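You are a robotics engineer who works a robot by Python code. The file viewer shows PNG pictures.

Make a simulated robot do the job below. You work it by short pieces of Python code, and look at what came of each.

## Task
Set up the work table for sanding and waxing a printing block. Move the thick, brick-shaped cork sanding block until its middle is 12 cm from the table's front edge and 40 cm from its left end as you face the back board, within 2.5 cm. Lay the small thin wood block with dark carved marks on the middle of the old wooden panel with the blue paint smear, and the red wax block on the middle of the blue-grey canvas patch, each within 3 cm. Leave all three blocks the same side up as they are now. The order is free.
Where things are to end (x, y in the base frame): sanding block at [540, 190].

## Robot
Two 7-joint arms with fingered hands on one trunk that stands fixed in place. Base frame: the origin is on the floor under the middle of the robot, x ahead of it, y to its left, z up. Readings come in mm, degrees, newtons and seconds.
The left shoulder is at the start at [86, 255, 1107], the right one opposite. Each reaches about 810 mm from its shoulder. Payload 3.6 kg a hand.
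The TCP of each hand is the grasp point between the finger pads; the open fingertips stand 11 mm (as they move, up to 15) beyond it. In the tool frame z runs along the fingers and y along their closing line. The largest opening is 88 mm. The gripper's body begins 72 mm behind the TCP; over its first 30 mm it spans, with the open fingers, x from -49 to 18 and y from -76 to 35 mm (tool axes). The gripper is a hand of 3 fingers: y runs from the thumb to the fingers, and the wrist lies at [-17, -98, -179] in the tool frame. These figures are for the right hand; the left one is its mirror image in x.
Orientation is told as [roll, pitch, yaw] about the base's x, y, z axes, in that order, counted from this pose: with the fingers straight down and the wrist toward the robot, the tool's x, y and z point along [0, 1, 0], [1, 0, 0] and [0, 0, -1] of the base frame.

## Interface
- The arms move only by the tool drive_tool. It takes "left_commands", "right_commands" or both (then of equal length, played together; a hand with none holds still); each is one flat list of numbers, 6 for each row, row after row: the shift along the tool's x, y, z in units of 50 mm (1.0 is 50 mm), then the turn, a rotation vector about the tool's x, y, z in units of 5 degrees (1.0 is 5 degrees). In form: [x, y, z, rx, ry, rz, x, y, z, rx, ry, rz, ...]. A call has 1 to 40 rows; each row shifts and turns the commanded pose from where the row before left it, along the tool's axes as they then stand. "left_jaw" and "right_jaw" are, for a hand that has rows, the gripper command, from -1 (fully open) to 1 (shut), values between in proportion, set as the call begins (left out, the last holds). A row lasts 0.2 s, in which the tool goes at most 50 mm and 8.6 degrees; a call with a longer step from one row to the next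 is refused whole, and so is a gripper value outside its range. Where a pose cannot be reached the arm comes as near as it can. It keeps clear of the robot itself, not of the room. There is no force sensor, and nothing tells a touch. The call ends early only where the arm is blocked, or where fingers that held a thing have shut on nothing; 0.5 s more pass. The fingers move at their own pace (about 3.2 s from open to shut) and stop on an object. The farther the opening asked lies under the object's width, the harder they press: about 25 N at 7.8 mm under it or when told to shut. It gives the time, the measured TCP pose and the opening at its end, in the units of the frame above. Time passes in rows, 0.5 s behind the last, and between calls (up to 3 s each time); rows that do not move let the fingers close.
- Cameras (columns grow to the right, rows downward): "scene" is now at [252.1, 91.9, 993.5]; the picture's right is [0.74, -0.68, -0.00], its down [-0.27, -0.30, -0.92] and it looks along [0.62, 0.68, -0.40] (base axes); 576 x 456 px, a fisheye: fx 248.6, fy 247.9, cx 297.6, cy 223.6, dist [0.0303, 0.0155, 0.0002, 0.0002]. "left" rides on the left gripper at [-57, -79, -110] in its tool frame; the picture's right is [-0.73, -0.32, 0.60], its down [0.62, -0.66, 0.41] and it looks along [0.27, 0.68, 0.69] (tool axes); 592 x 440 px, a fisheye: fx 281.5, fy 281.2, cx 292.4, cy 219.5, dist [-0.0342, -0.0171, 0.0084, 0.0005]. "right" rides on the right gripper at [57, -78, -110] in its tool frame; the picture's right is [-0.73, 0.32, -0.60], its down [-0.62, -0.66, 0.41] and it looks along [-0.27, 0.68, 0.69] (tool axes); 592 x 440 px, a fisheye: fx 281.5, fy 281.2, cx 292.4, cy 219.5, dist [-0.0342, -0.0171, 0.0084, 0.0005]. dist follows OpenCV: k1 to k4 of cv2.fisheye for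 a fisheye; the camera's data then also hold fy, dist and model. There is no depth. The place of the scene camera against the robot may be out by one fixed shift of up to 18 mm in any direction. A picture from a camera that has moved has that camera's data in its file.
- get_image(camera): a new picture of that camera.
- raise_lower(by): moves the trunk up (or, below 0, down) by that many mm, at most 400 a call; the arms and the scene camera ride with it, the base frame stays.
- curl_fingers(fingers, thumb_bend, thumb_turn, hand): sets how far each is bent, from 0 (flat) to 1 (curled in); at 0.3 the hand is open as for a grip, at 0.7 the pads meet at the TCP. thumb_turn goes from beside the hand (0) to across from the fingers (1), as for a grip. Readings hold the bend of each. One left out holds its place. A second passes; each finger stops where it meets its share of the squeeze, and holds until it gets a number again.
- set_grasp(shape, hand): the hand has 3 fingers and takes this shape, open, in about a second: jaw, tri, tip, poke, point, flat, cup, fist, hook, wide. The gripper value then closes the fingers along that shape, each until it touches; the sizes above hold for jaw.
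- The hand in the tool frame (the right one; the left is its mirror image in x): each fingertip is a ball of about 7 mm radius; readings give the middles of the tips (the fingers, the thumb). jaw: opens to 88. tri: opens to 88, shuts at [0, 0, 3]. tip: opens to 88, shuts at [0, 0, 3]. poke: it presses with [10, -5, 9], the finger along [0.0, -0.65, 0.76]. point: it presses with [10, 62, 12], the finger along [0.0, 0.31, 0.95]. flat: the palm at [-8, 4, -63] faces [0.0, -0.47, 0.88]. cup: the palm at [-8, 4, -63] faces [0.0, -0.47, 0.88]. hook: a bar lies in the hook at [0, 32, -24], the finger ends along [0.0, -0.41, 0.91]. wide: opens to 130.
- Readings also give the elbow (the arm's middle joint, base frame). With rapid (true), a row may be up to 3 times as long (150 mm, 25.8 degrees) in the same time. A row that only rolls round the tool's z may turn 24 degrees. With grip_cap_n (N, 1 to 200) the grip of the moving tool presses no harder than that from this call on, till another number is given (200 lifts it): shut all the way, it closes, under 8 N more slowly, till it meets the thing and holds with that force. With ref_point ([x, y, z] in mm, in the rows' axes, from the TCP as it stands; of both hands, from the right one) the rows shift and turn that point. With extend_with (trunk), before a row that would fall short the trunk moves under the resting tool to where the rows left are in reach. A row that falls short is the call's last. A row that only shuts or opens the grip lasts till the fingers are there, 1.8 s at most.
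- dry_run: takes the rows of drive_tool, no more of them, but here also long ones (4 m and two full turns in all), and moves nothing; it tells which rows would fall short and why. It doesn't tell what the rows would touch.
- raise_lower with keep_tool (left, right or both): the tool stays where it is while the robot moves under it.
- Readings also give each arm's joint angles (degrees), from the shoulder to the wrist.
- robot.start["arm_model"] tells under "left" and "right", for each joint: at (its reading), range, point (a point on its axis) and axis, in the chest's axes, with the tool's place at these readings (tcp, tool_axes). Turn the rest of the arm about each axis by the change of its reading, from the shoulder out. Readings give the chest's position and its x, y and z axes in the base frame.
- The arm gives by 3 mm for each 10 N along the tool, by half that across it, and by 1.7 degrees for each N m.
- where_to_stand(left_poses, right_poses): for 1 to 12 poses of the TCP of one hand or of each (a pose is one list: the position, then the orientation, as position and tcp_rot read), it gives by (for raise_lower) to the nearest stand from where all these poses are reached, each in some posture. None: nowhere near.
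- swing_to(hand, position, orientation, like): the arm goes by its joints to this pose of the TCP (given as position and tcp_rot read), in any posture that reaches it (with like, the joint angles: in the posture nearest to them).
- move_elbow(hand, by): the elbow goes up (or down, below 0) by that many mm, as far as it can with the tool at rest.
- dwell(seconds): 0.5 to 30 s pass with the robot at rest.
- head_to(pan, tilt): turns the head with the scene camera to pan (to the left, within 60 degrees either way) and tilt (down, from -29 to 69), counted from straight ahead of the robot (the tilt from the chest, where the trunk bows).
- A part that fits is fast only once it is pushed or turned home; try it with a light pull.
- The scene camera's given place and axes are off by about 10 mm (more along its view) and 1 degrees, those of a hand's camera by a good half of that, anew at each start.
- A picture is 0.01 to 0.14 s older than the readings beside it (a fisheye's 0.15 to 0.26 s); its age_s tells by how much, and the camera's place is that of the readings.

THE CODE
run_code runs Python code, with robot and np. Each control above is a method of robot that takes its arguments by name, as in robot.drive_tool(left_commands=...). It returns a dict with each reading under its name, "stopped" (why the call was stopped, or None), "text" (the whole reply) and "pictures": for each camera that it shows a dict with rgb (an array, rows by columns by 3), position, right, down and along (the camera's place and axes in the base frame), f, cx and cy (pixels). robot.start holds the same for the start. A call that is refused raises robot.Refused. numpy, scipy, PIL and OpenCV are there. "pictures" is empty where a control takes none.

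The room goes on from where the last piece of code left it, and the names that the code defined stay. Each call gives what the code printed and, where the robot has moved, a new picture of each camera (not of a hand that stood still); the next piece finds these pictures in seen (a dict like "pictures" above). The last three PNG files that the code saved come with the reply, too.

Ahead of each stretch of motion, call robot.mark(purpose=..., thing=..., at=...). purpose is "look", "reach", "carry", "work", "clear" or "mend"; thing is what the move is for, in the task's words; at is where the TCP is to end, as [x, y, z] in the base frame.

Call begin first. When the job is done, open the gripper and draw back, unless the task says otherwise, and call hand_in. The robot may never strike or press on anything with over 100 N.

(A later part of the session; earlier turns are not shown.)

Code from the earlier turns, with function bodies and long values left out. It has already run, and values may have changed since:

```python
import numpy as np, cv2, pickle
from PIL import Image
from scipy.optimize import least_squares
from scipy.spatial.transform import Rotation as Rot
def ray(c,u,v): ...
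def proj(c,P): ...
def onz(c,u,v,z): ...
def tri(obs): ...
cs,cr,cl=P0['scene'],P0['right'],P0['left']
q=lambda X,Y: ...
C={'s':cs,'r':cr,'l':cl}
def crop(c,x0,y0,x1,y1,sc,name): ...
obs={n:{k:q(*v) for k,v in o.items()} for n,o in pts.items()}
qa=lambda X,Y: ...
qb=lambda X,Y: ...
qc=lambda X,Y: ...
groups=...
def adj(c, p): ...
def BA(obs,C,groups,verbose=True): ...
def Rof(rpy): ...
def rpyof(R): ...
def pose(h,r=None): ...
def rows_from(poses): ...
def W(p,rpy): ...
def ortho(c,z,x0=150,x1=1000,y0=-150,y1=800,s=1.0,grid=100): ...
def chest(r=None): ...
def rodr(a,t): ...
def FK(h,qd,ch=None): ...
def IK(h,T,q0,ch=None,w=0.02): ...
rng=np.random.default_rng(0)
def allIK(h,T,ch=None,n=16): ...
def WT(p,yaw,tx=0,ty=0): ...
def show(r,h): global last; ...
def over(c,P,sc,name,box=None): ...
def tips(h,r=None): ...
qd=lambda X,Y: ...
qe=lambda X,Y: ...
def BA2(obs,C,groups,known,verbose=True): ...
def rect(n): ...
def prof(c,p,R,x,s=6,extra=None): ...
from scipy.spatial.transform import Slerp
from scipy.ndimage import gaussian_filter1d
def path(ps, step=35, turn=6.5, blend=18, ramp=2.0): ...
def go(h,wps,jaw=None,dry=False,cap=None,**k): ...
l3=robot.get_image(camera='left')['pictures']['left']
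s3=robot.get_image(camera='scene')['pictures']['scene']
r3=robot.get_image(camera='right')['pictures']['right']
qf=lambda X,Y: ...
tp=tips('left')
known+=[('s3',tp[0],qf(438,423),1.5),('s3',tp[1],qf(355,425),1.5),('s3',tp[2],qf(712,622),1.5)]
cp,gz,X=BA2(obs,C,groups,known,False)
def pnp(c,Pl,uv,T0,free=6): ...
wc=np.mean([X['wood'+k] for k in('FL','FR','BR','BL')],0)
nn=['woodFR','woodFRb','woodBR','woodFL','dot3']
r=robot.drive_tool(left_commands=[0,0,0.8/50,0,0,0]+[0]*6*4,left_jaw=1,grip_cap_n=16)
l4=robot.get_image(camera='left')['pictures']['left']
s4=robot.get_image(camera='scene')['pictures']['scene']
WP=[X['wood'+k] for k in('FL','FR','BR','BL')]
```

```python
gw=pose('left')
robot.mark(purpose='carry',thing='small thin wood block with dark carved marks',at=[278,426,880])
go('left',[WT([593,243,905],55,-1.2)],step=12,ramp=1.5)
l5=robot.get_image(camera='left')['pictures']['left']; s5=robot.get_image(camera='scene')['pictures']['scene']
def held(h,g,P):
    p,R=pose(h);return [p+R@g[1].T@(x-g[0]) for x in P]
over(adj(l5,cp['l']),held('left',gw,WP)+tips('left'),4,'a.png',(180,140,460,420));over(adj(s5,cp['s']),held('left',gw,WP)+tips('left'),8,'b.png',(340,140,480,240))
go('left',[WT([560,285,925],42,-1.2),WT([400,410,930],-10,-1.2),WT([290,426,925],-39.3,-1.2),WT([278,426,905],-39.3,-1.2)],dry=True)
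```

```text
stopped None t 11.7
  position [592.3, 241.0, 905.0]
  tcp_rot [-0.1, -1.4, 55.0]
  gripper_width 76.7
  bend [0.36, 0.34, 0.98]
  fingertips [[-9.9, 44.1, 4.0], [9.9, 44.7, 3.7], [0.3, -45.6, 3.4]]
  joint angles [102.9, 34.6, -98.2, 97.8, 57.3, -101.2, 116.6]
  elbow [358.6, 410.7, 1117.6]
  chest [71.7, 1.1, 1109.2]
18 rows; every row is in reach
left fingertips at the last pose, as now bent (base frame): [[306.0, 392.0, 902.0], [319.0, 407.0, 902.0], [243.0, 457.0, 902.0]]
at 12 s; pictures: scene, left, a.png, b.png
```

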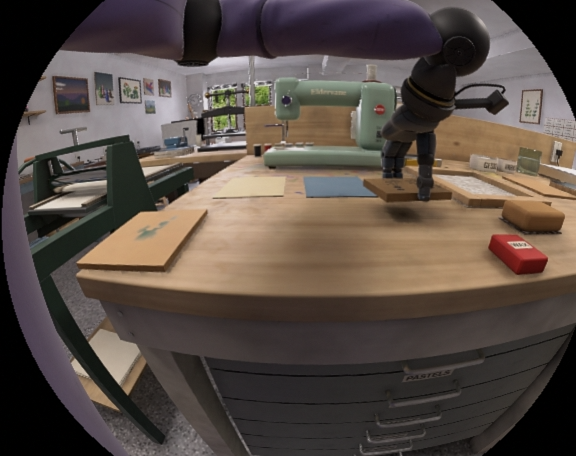

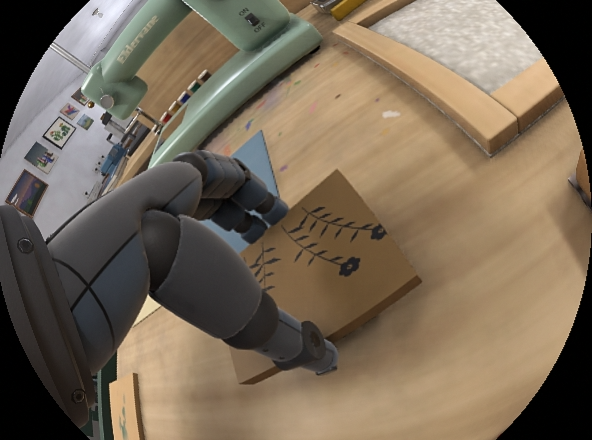

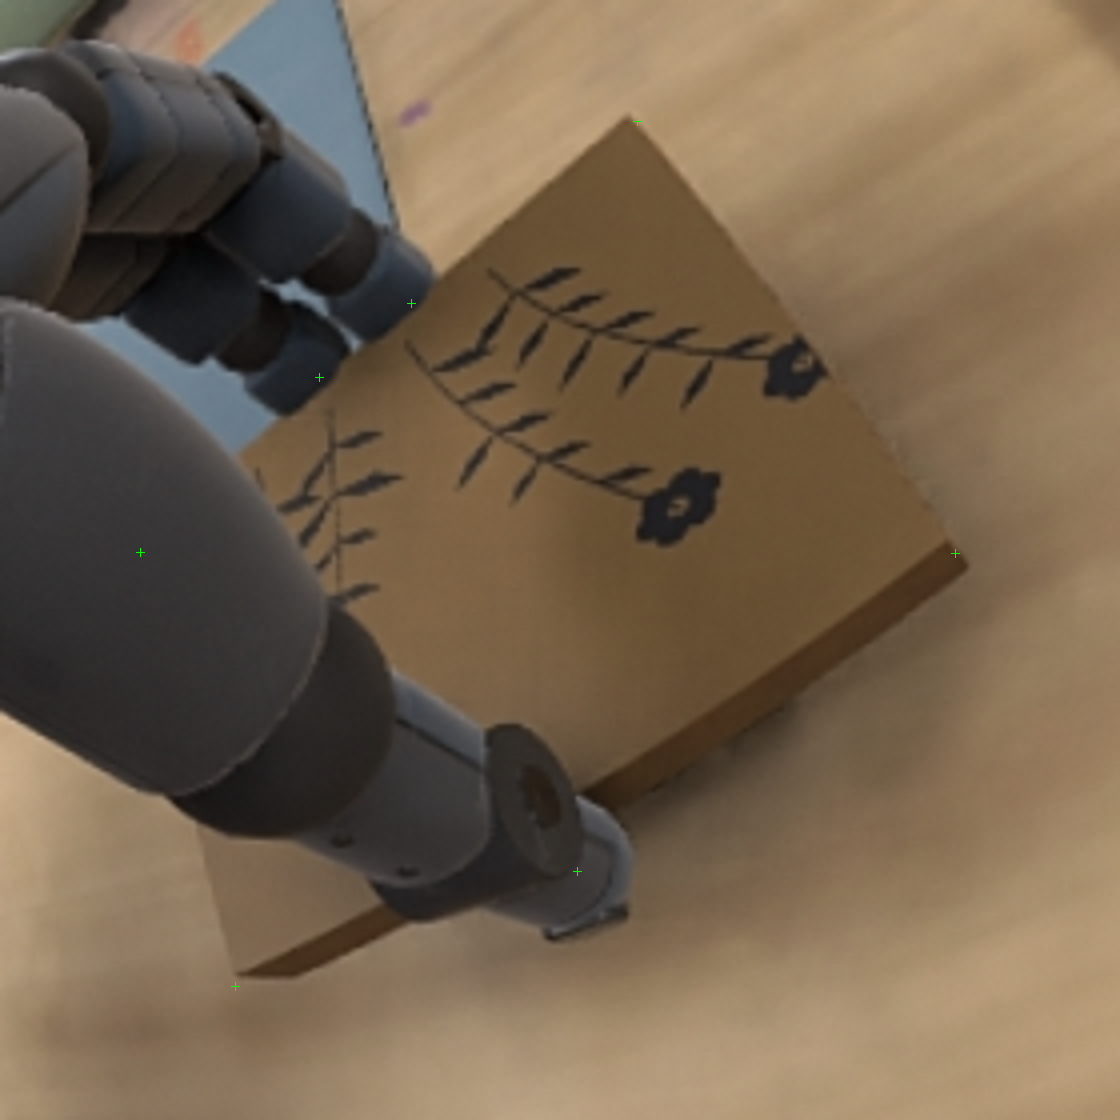

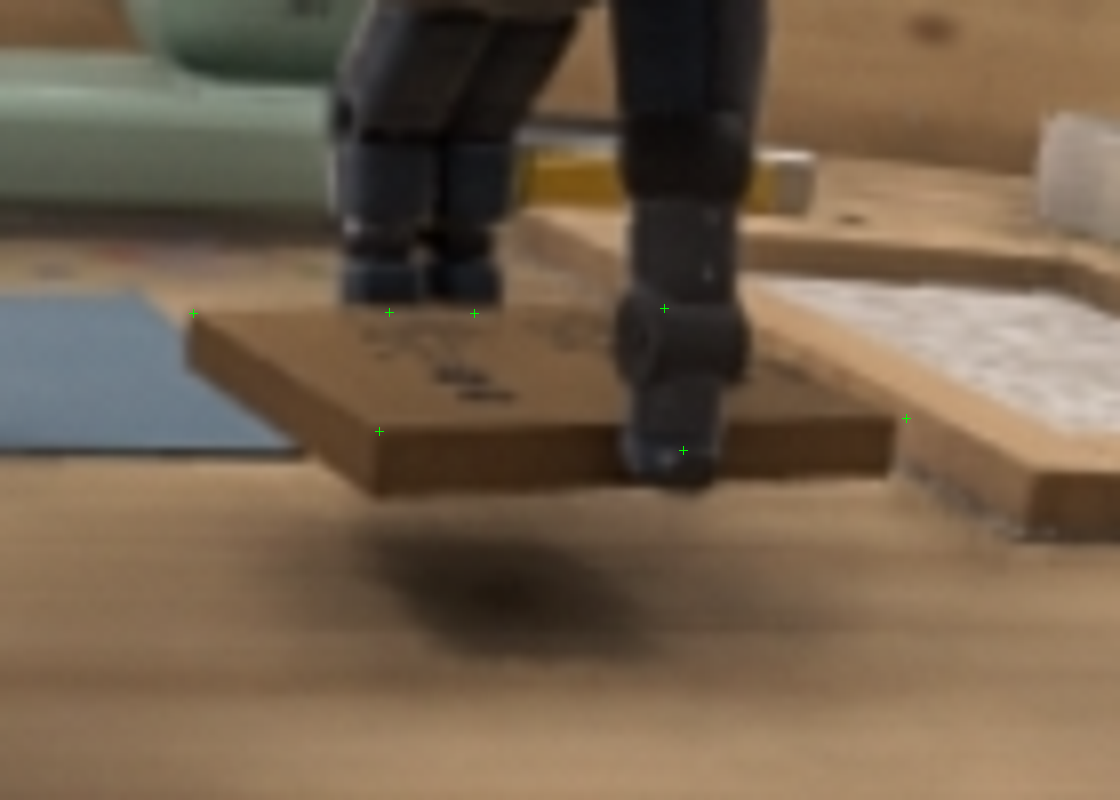

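```python
go('left',[WT([560,285,925],42,-1.2),WT([400,405,930],-10,-1.2),WT([290,426,922],-39.3,-1.2),WT([278,426,897],-39.3,-1.2)],step=30,turn=6)
l6=robot.get_image(camera='left')['pictures']['left']; s6=robot.get_image(camera='scene')['pictures']['scene']
PP=[X['panFR'],X['panBR'],X['panBL'],X['panFR']+X['panBL']-X['panBR']]
over(adj(l6,cp['l']),held('left',gw,WP)+PP,3,'a.png');over(adj(s6,cp['s']),held('left',gw,WP)+PP,7,'b.png',(60,140,240,290))
```

```text
stopped None t 16.0
  position [277.8, 428.5, 898.1]
  tcp_rot [0.0, -0.8, -39.2]
  gripper_width 77.0
  bend [0.37, 0.33, 0.98]
  fingertips [[-9.9, 44.1, 4.0], [9.9, 44.7, 3.7], [-0.3, -46.9, 3.5]]
  joint angles [110.5, 128.4, -101.8, 136.3, 104.1, -60.3, -36.1]
  elbow [-81.2, 518.5, 1065.8]
  chest [70.0, 1.5, 1109.3]
at 16 s; pictures: scene, left, a.png, b.png
```

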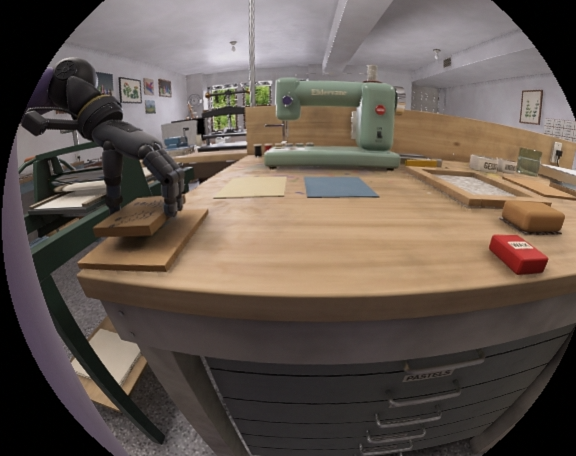

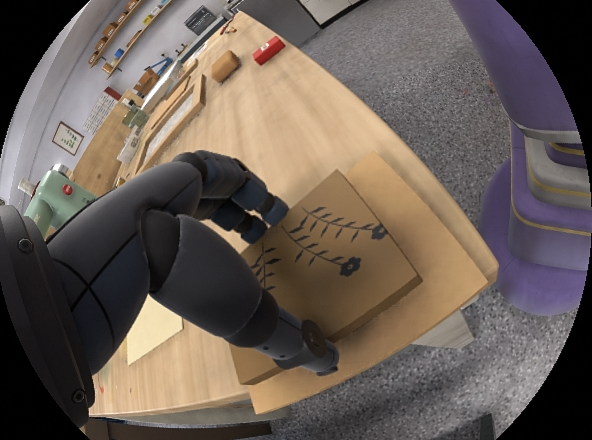

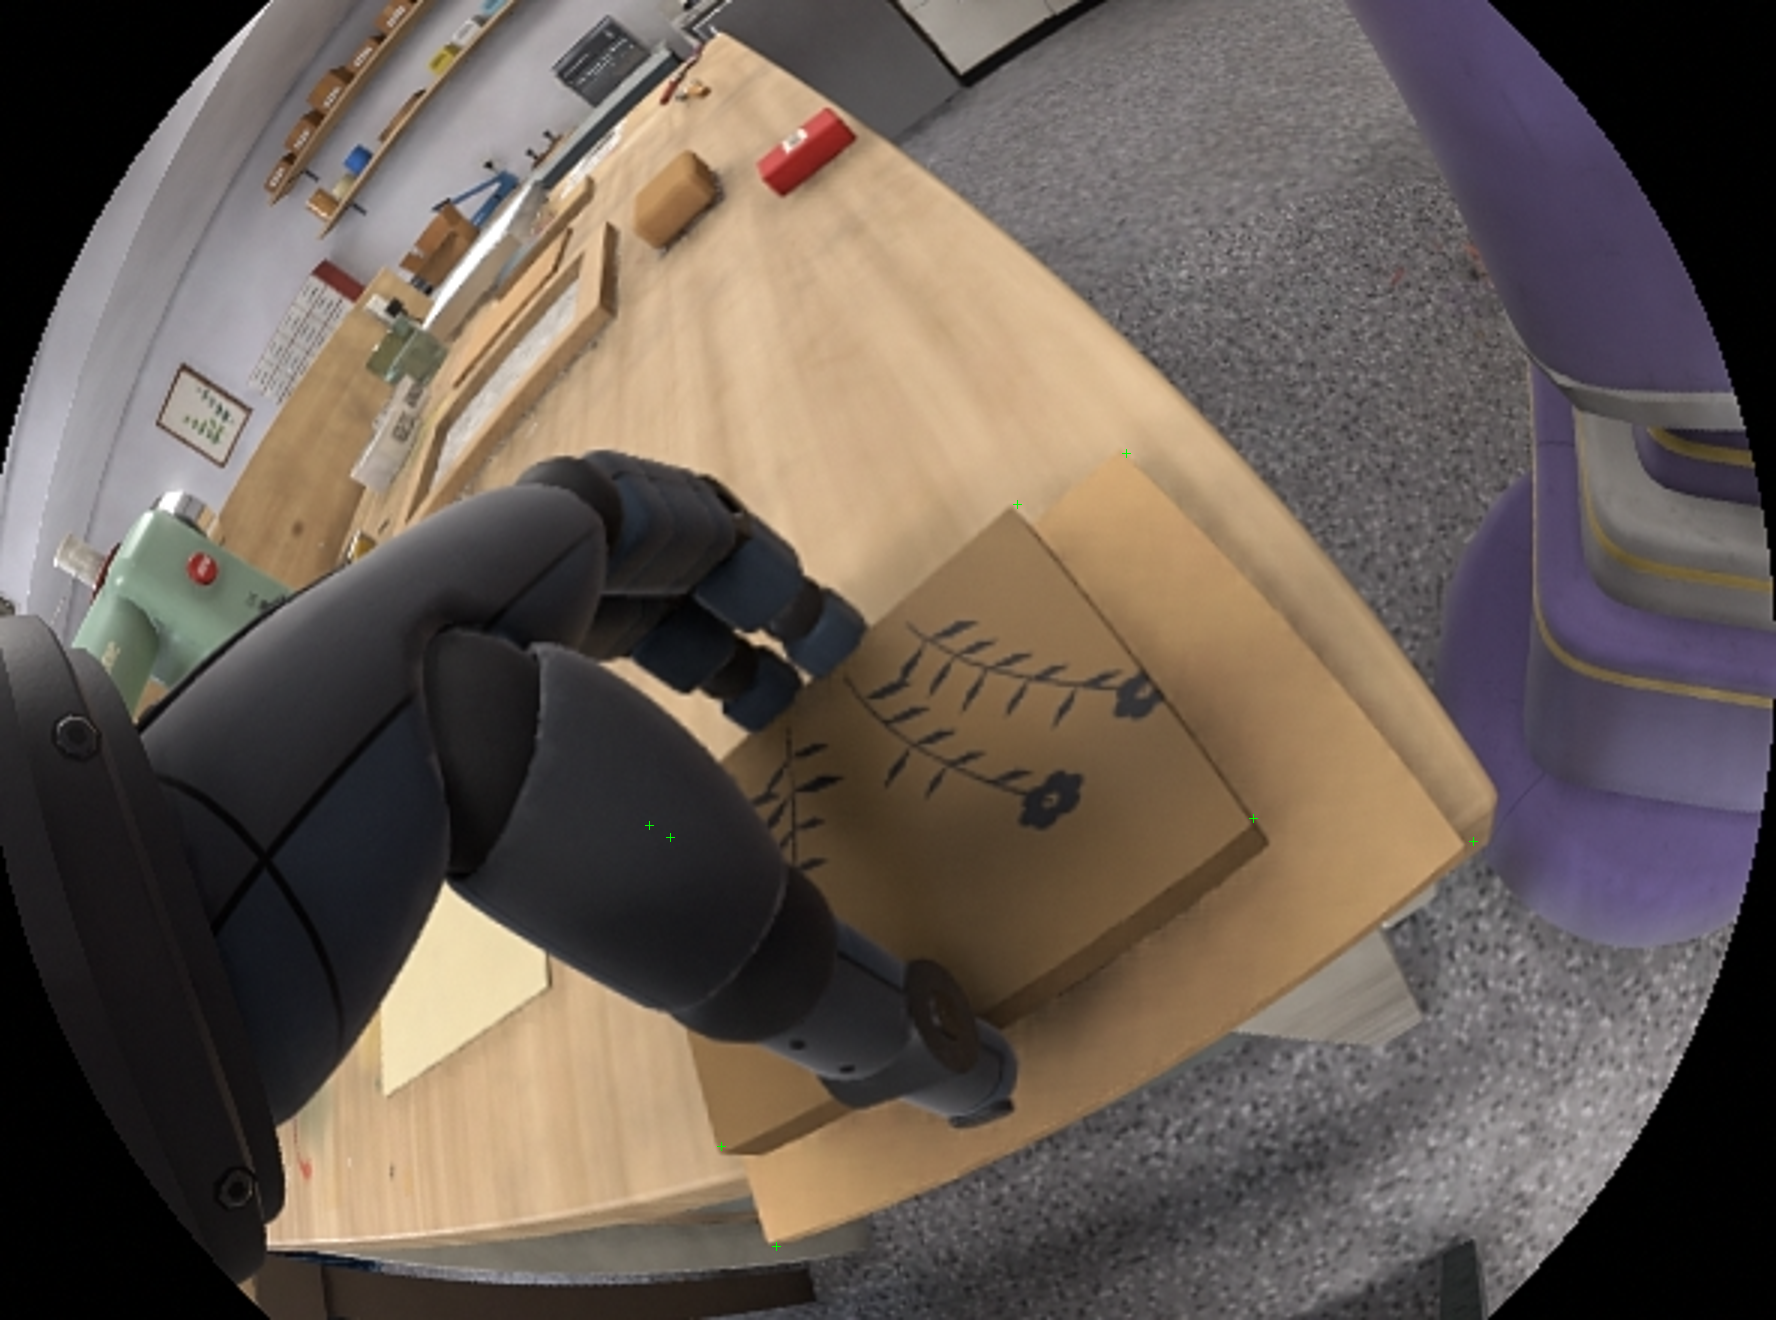

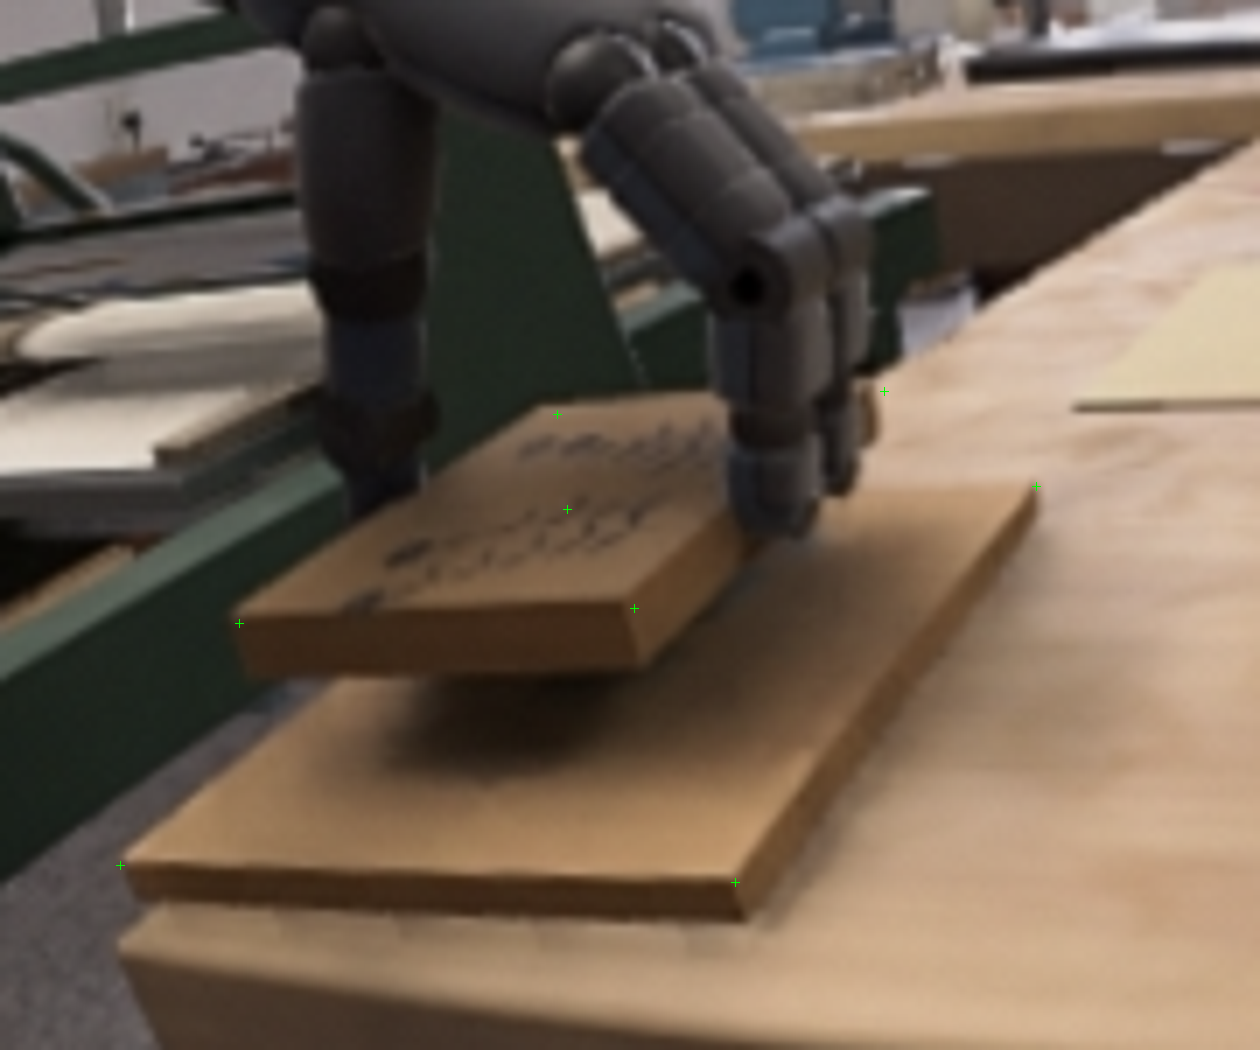

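```python
go('left',[WT([278.5,426,878.5],-39.3,-1.1)],step=7,ramp=1.5)
l7=robot.get_image(camera='left')['pictures']['left']; s7=robot.get_image(camera='scene')['pictures']['scene']
over(adj(s7,cp['s']),held('left',gw,WP)+PP,7,'b.png',(60,140,240,290))
```

```text
stopped None t 17.3
  position [278.3, 425.0, 881.5]
  tcp_rot [-0.1, -1.2, -39.2]
  gripper_width 77.5
  bend [0.37, 0.32, 0.98]
  fingertips [[-9.9, 44.1, 4.0], [9.9, 44.7, 3.7], [0.0, -46.9, 2.0]]
  joint angles [110.6, 128.4, -106.0, 136.1, 101.8, -57.3, -37.1]
  elbow [-81.6, 516.5, 1067.7]
  chest [69.4, 1.2, 1109.5]
at 17 s; pictures: scene, left, b.png
```

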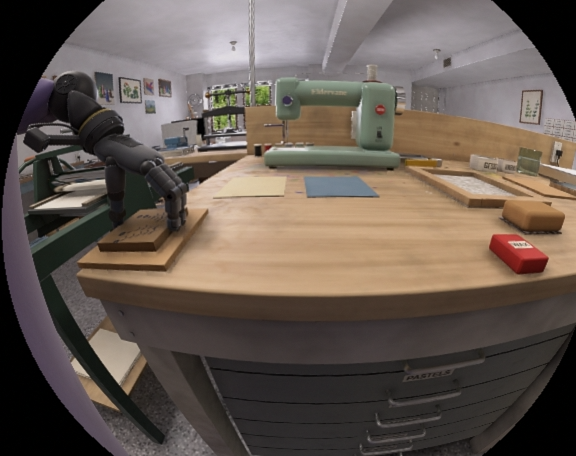

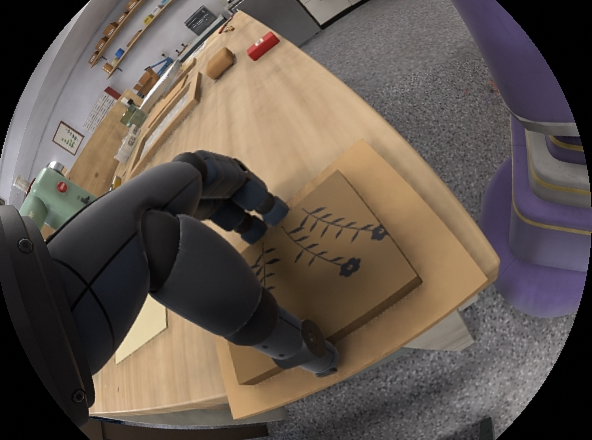

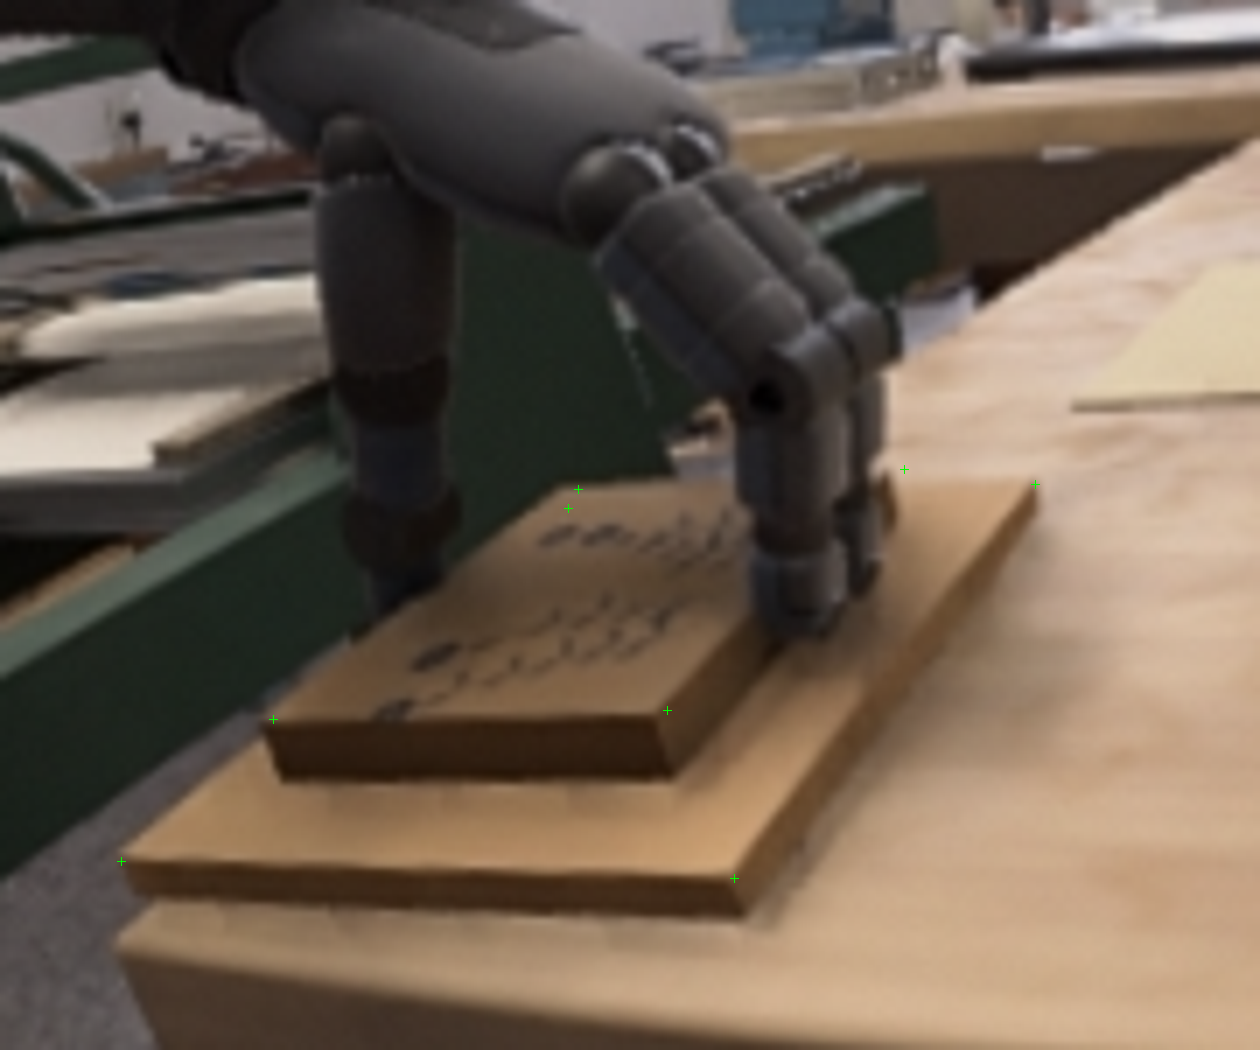

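```python
robot.mark(purpose='clear',thing='small thin wood block with dark carved marks',at=[320,410,960])
rows=[0.]*6*3+rows_from(path([pose('left'),WT([279,425,925],-39.3,-1.1),WT([320,410,960],-40,0)],step=20,blend=10))
print(robot.dry_run(left_commands=rows)['text'])
r=robot.drive_tool(left_commands=rows,left_jaw=-0.52);show(r,'left')
s8=robot.get_image(camera='scene')['pictures']['scene']
over(adj(s8,cp['s']),PP,7,'b.png',(60,140,240,290))
# cork block model over the start pictures
sc_=(X['sandBLb']+X['sandFRb'])/2
a_=X['sandFRb']-X['sandFLb'];b_=X['sandBLb']-X['sandFLb'];print(sc_,np.linalg.norm(a_),np.linalg.norm(b_),np.degrees(np.arctan2(a_[1],a_[0])),np.degrees(np.arctan2(b_[1],b_[0])))
def boxpts(c,yaw,L,Wd,H,r=0):
    u=np.array([np.cos(np.radians(yaw)),np.sin(np.radians(yaw)),0]);v=np.array([-u[1],u[0],0])
    D=rng.normal(size=(300,3));D/=np.linalg.norm(D,axis=1)[:,None]
    return np.concatenate([c+u*i*(L/2-r)+v*j*(Wd/2-r)+[0,0,z]+r*D for i in(-1,1) for j in(-1,1) for z in(r,H-r)])
def hull(c,P,sc,box):
    x0,y0,x1,y1=box
    im=np.array(Image.fromarray(c['rgb'][y0:y1,x0:x1]).resize(((x1-x0)*sc,(y1-y0)*sc),Image.BICUBIC))
    uv=((proj(c,P)-[x0,y0]+.5)*sc-.5).round().astype(np.int32);cv2.polylines(im,[cv2.convexHull(uv)],True,(0,255,0),1);return im
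B=boxpts(sc_+[0,0,1],-45,100,65,30,7)
Image.fromarray(np.hstack([hull(adj(cs,cp['s']),B,7,(496,180,576,250)),hull(adj(cr,cp['r']),B,7,(238,118,318,188)),hull(adj(cl,cp['l']),B,7,(420,45,485,115))])).save('c.png')
```

```text
every row is in reach
left fingertips at the last pose, as now bent (base frame): [[348.0, 374.0, 952.0], [361.0, 389.0, 952.0], [285.0, 440.0, 954.0]]
stopped None t 20.7
  position [320.5, 412.0, 956.8]
  tcp_rot [-0.2, -0.3, -40.4]
  gripper_width 98.9
  bend [0.26, 0.12, 0.98]
  fingertips [[-9.7, 57.0, -0.5], [9.7, 57.2, 0.1], [-0.1, -57.1, -2.1]]
  joint angles [112.3, 116.6, -91.6, 134.5, 107.1, -66.1, -23.8]
  elbow [-25.1, 548.5, 1083.3]
  chest [68.9, 2.0, 1110.2]
[715.0556394   47.44971272 860.63562303] 99.89081424530431 64.87599077447857 -45.471490283261645 46.57970998227327
at 21 s; pictures: scene, left, b.png, c.png
```

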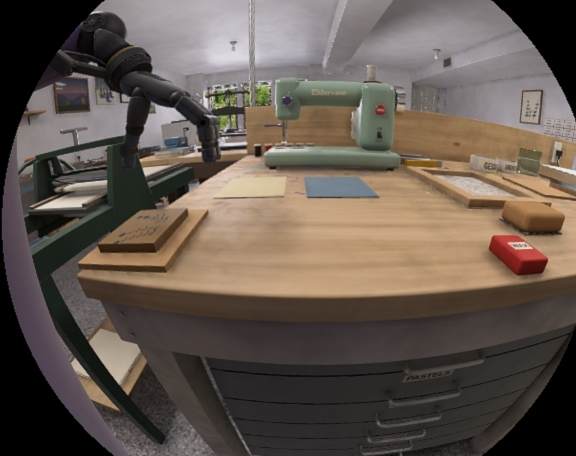

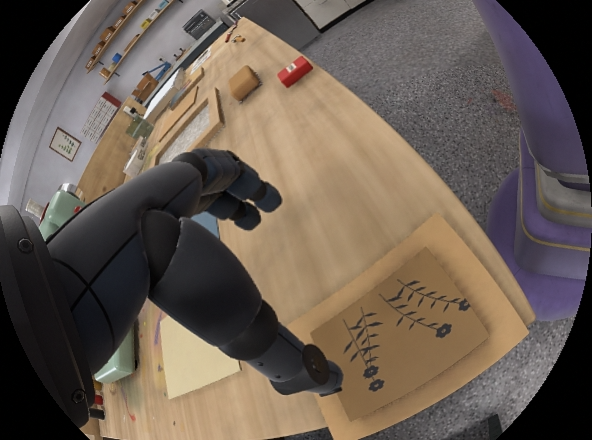

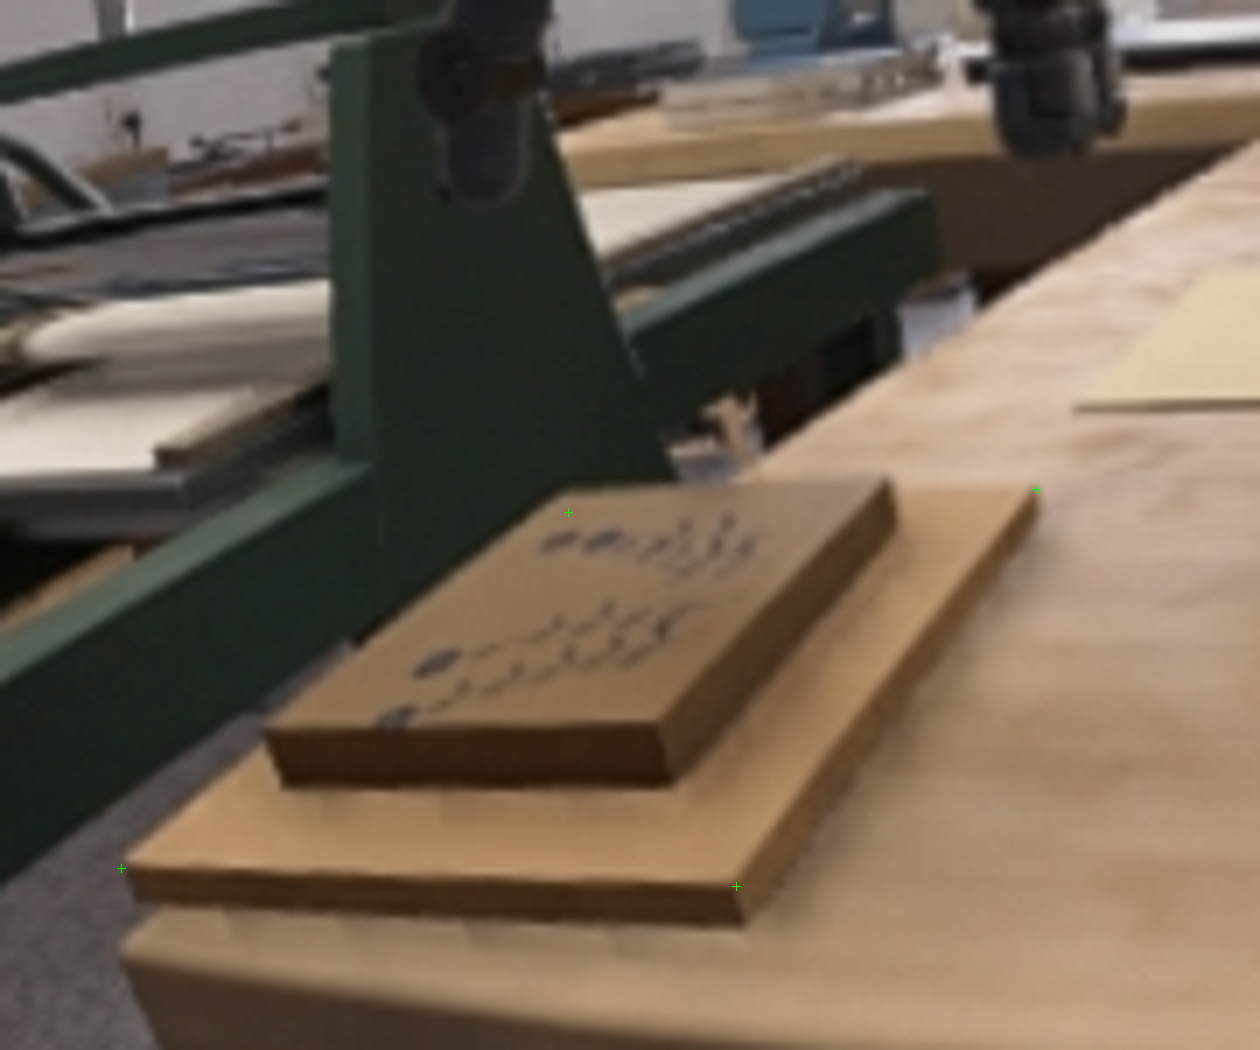

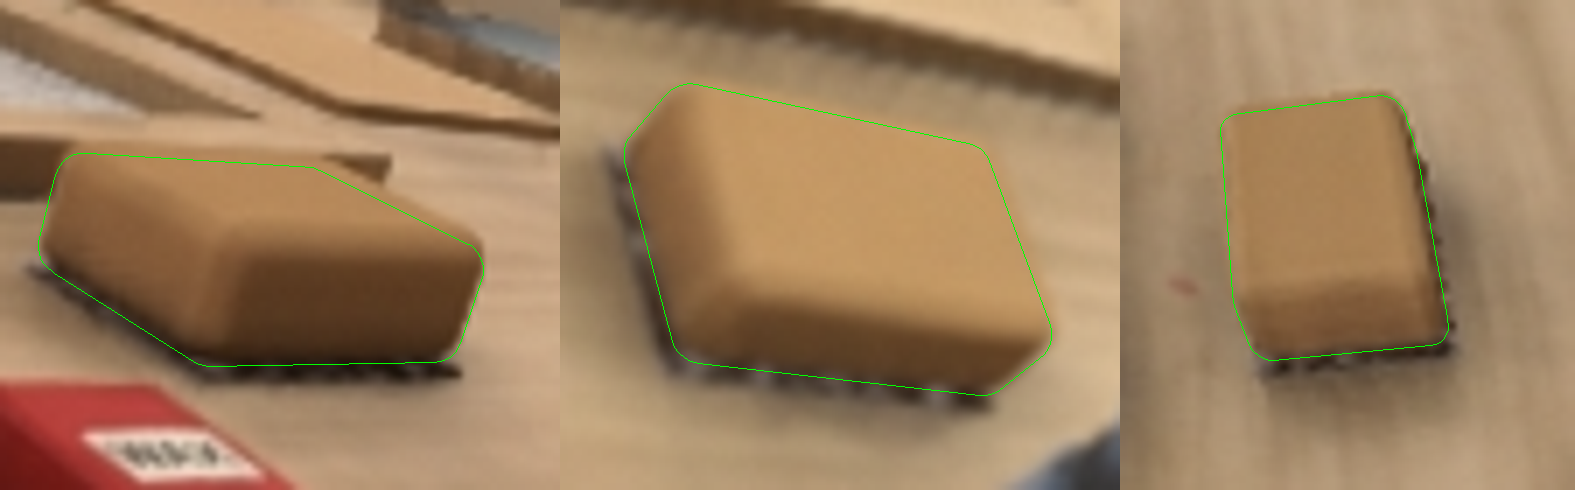

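```python
def WG(c,yaw,tx,ty,dz=5):
    # lean about the closing line first, so that it stays square to the block; c is the point between the tip balls
    R=Rof([0,0,yaw])@Rot.from_rotvec(np.radians([tx,0,0])).as_matrix()@Rot.from_rotvec(np.radians([0,ty,0])).as_matrix()
    return (np.array(c,float)-R[:,2]*dz,R)
for tx,ty in [(-4,-20),(-4,-25),(-6,-16),(-6,-20),(-6,-24),(-8,-12),(-8,-16),(-8,-20),(-10,-12),(-10,-16)]:
    ps=[pose('right'),WG([690,50,950],45,tx,ty),WG([715,47.5,915],45,tx,ty),WG([715,47.5,877.5],45,tx,ty),WG([712,50,920],45,tx,ty),WG([541,191,920],45,tx,ty),WG([541,191,877.5],45,tx,ty),WG([541,191,940],45,tx,ty)]
    x,e=IK('right',ps[3],np.array([100,-3,-108,47,-100,35,-150.]))
    print(tx,ty,x.round(0),round(e,1),robot.dry_run(right_commands=rows_from(ps))['text'].split('\n')[0][:150])
```

```text
-4 -20 [ 101.   -8. -111.   41. -101.   38. -168.] 0.0 every row is in reach
-4 -25 [ 103.   -9. -116.   44. -107.   38. -161.] 0.0 every row is in reach
-6 -16 [ 101.   -6. -109.   43.  -99.   36. -169.] 0.0 every row is in reach
-6 -20 [ 102.   -6. -113.   45. -104.   36. -163.] 0.0 every row is in reach
-6 -24 [ 103.   -7. -116.   47. -109.   36. -157.] 0.0 every row is in reach
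-8 -12 [  99.   -4. -106.   43.  -96.   34. -172.] 0.0 every row is in reach
-8 -16 [ 101.   -4. -111.   46. -102.   34. -164.] 0.0 every row is in reach
-8 -20 [ 103.   -5. -114.   48. -108.   34. -157.] 0.0 every row is in reach
-10 -12 [ 100.   -2. -108.   46.  -99.   32. -167.] 0.0 every row is in reach
-10 -16 [ 102.   -3. -112.   49. -105.   31. -159.] 0.0 every row is in reach
at 21 s; pictures: scene
```

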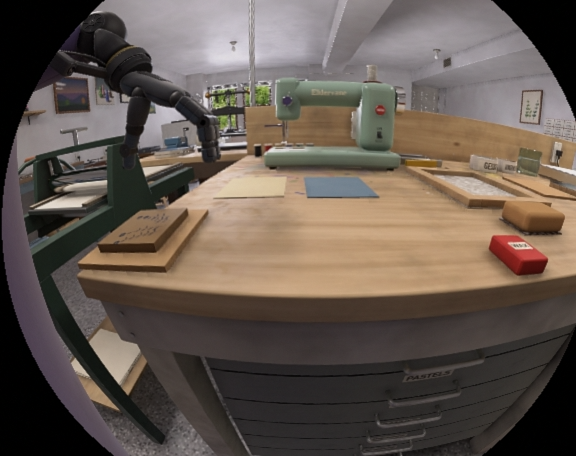

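```python
G=lambda c,yaw=45:WG(c,yaw,-5,-20)
robot.mark(purpose='reach',thing='cork sanding block',at=G([715,47.5,877])[0].round().tolist())
go('right',[G([690,52,965]),G([713,49,925]),G([715,47.5,877])],step=28,turn=6,blend=14,ramp=3)
print(G([715,47.5,877])[0].round(1),np.round(tips('right'),1))
r9=robot.get_image(camera='right')['pictures']['right']; s9=robot.get_image(camera='scene')['pictures']['scene'];l9=robot.get_image(camera='left')['pictures']['left']
B=boxpts(sc_+[0,0,1],-45,100,65,32.5,8)
Image.fromarray(hull(adj(r9,cp['r']),B,4,(120,120,420,420))).save('a.png')
Image.fromarray(np.hstack([hull(adj(s9,cp['s']),B,7,(476,150,576,250)),hull(adj(l9,cp['l']),B,7,(190,25,290,125))])).save('b.png')
```

```text
stopped None t 25.2
  position [712.2, 45.3, 883.7]
  tcp_rot [-20.0, -5.1, 44.8]
  gripper_width 87.8
  bend [0.3, 0.3, 0.97]
  fingertips [[9.9, 50.9, 3.1], [-9.3, 50.7, 3.6], [-0.7, -52.1, 0.4]]
  joint angles [96.0, -3.4, -95.5, 47.9, -118.9, 45.0, -165.6]
  elbow [391.9, -209.6, 1083.1]
  chest [70.3, 1.8, 1110.1]
[713.5  48.4 881.7] [[742.8  87.3 882. ]
 [755.1  73.8 888. ]
 [675.9   8.2 878.9]]
at 25 s; pictures: scene, right, a.png, b.png
```

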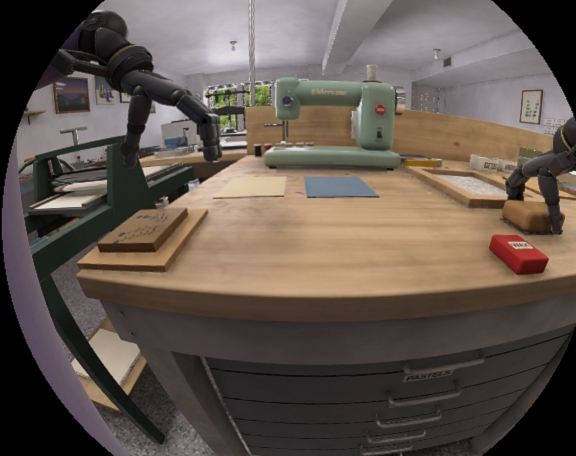

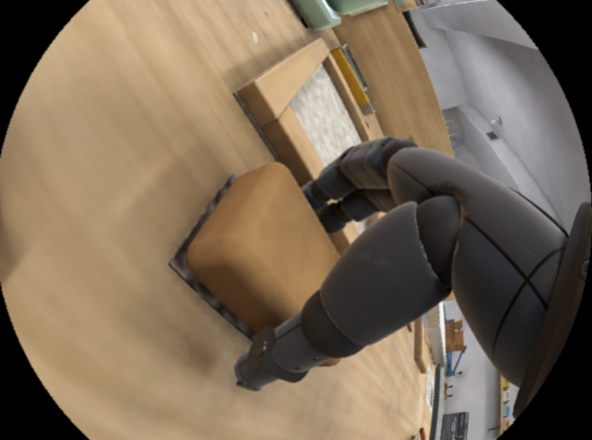

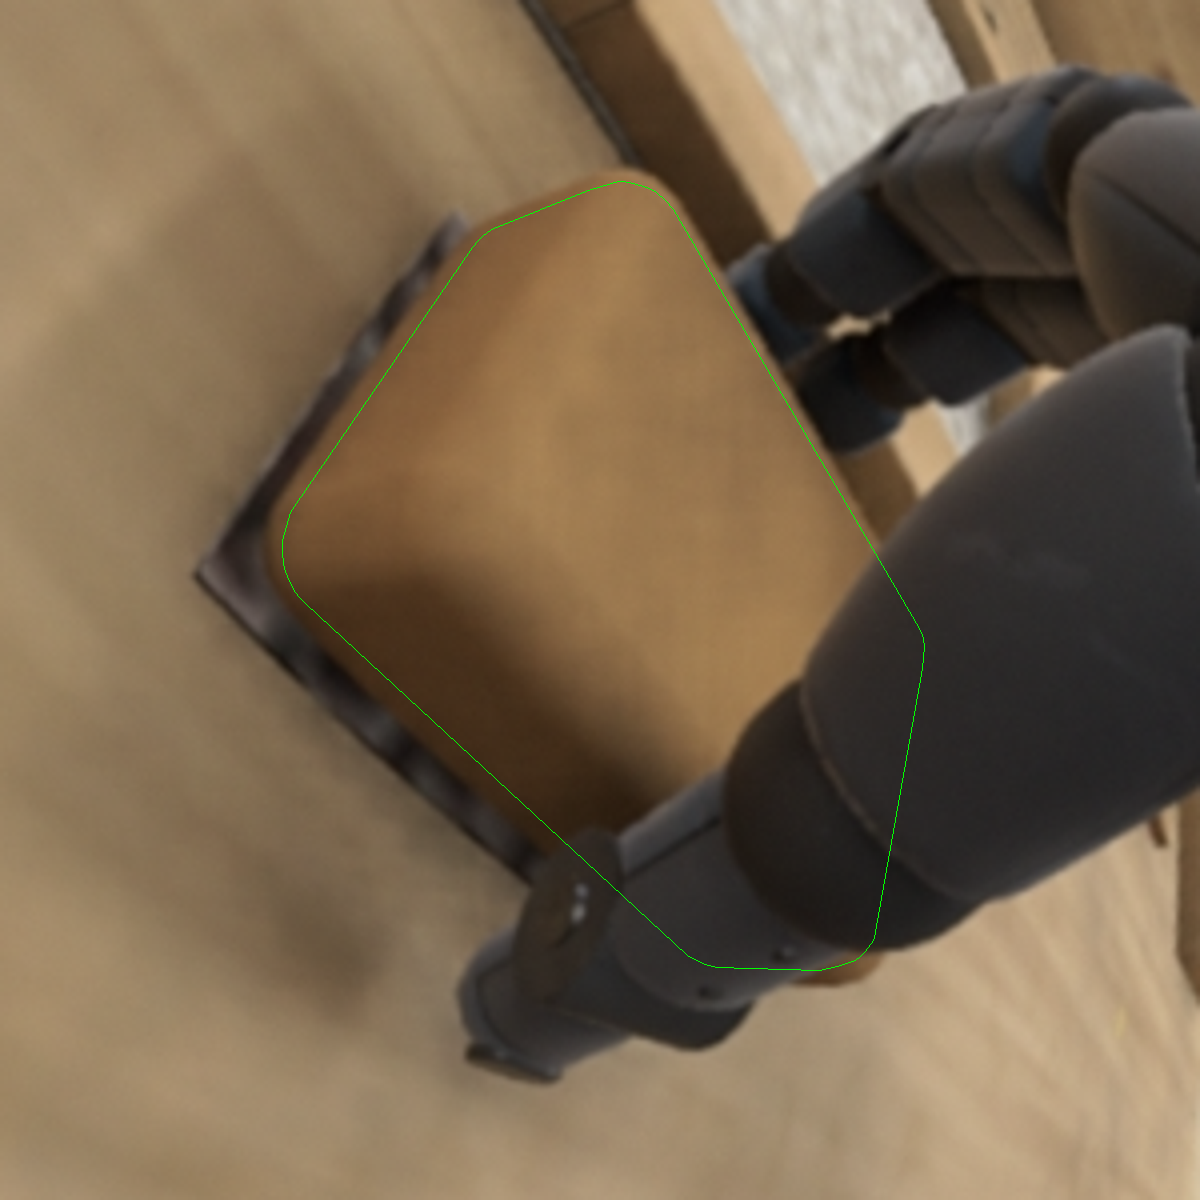

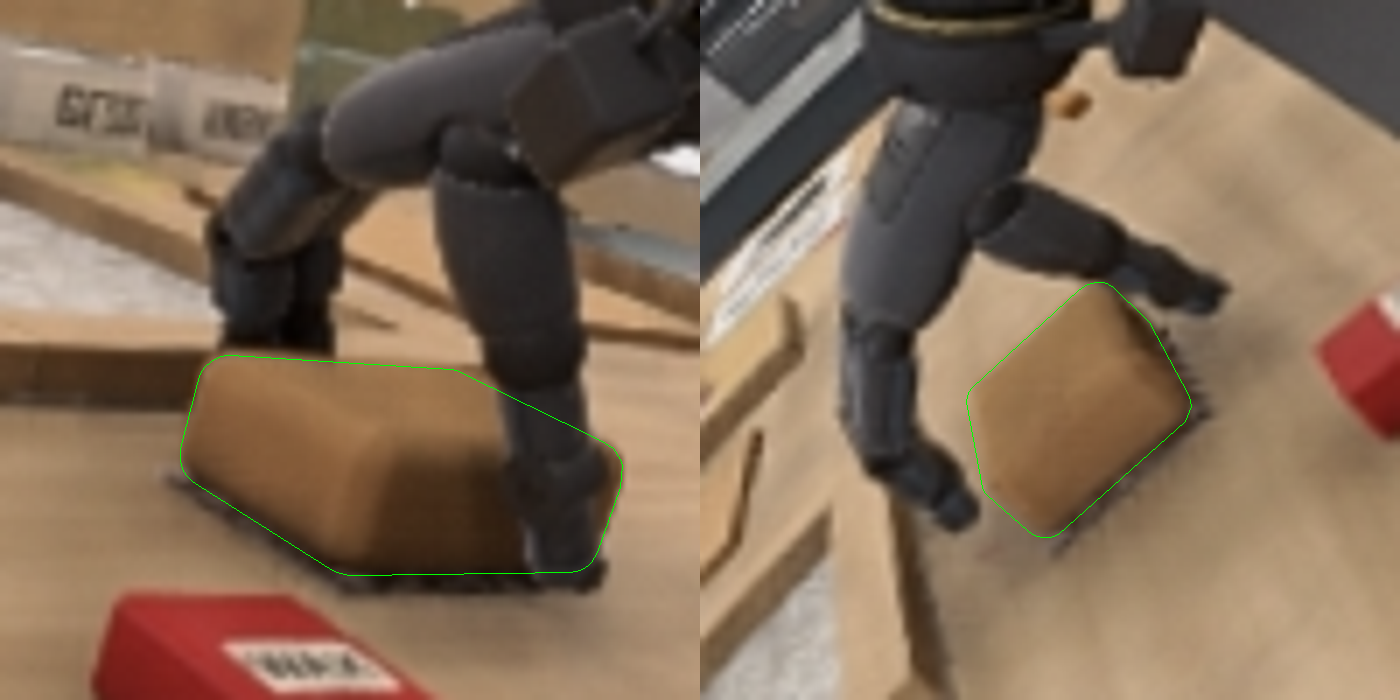

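```python
rows=rows_from(path([pose('right'),G([714.5,47.5,876.5])]))+[0.]*6*4
r=robot.drive_tool(right_commands=rows,right_jaw=1,grip_cap_n=16);show(r,'right');print(np.round(tips('right'),1))
gs_=pose('right')
r9=robot.get_image(camera='right')['pictures']['right']; s9=robot.get_image(camera='scene')['pictures']['scene'];l9=robot.get_image(camera='left')['pictures']['left']
Image.fromarray(hull(adj(r9,cp['r']),B,3,(120,120,420,420))).save('a.png')
Image.fromarray(np.hstack([hull(adj(s9,cp['s']),B,7,(476,150,576,250)),hull(adj(l9,cp['l']),B,7,(190,25,290,125))])).save('b.png')
Image.fromarray(ortho(adj(l9,cp['l']),860.7,x0=100,x1=800,y0=-100,y1=700,s=1.5)).save('c.png')
```

```text
stopped None t 27.1
  position [713.2, 50.6, 882.8]
  tcp_rot [-20.0, -5.1, 44.8]
  gripper_width 57.7
  bend [0.42, 0.45, 0.99]
  fingertips [[10.7, 38.1, 3.7], [-10.0, 37.0, 2.2], [1.2, -35.4, 2.7]]
  joint angles [95.7, -4.3, -95.4, 46.3, -118.6, 44.6, -166.4]
  elbow [392.1, -202.8, 1082.5]
  chest [70.4, 1.9, 1110.1]
[[734.4  84.  879.1]
 [746.4  69.3 887.4]
 [688.2  26.1 876.7]]
at 27 s; pictures: scene, right, a.png, b.png, c.png
```

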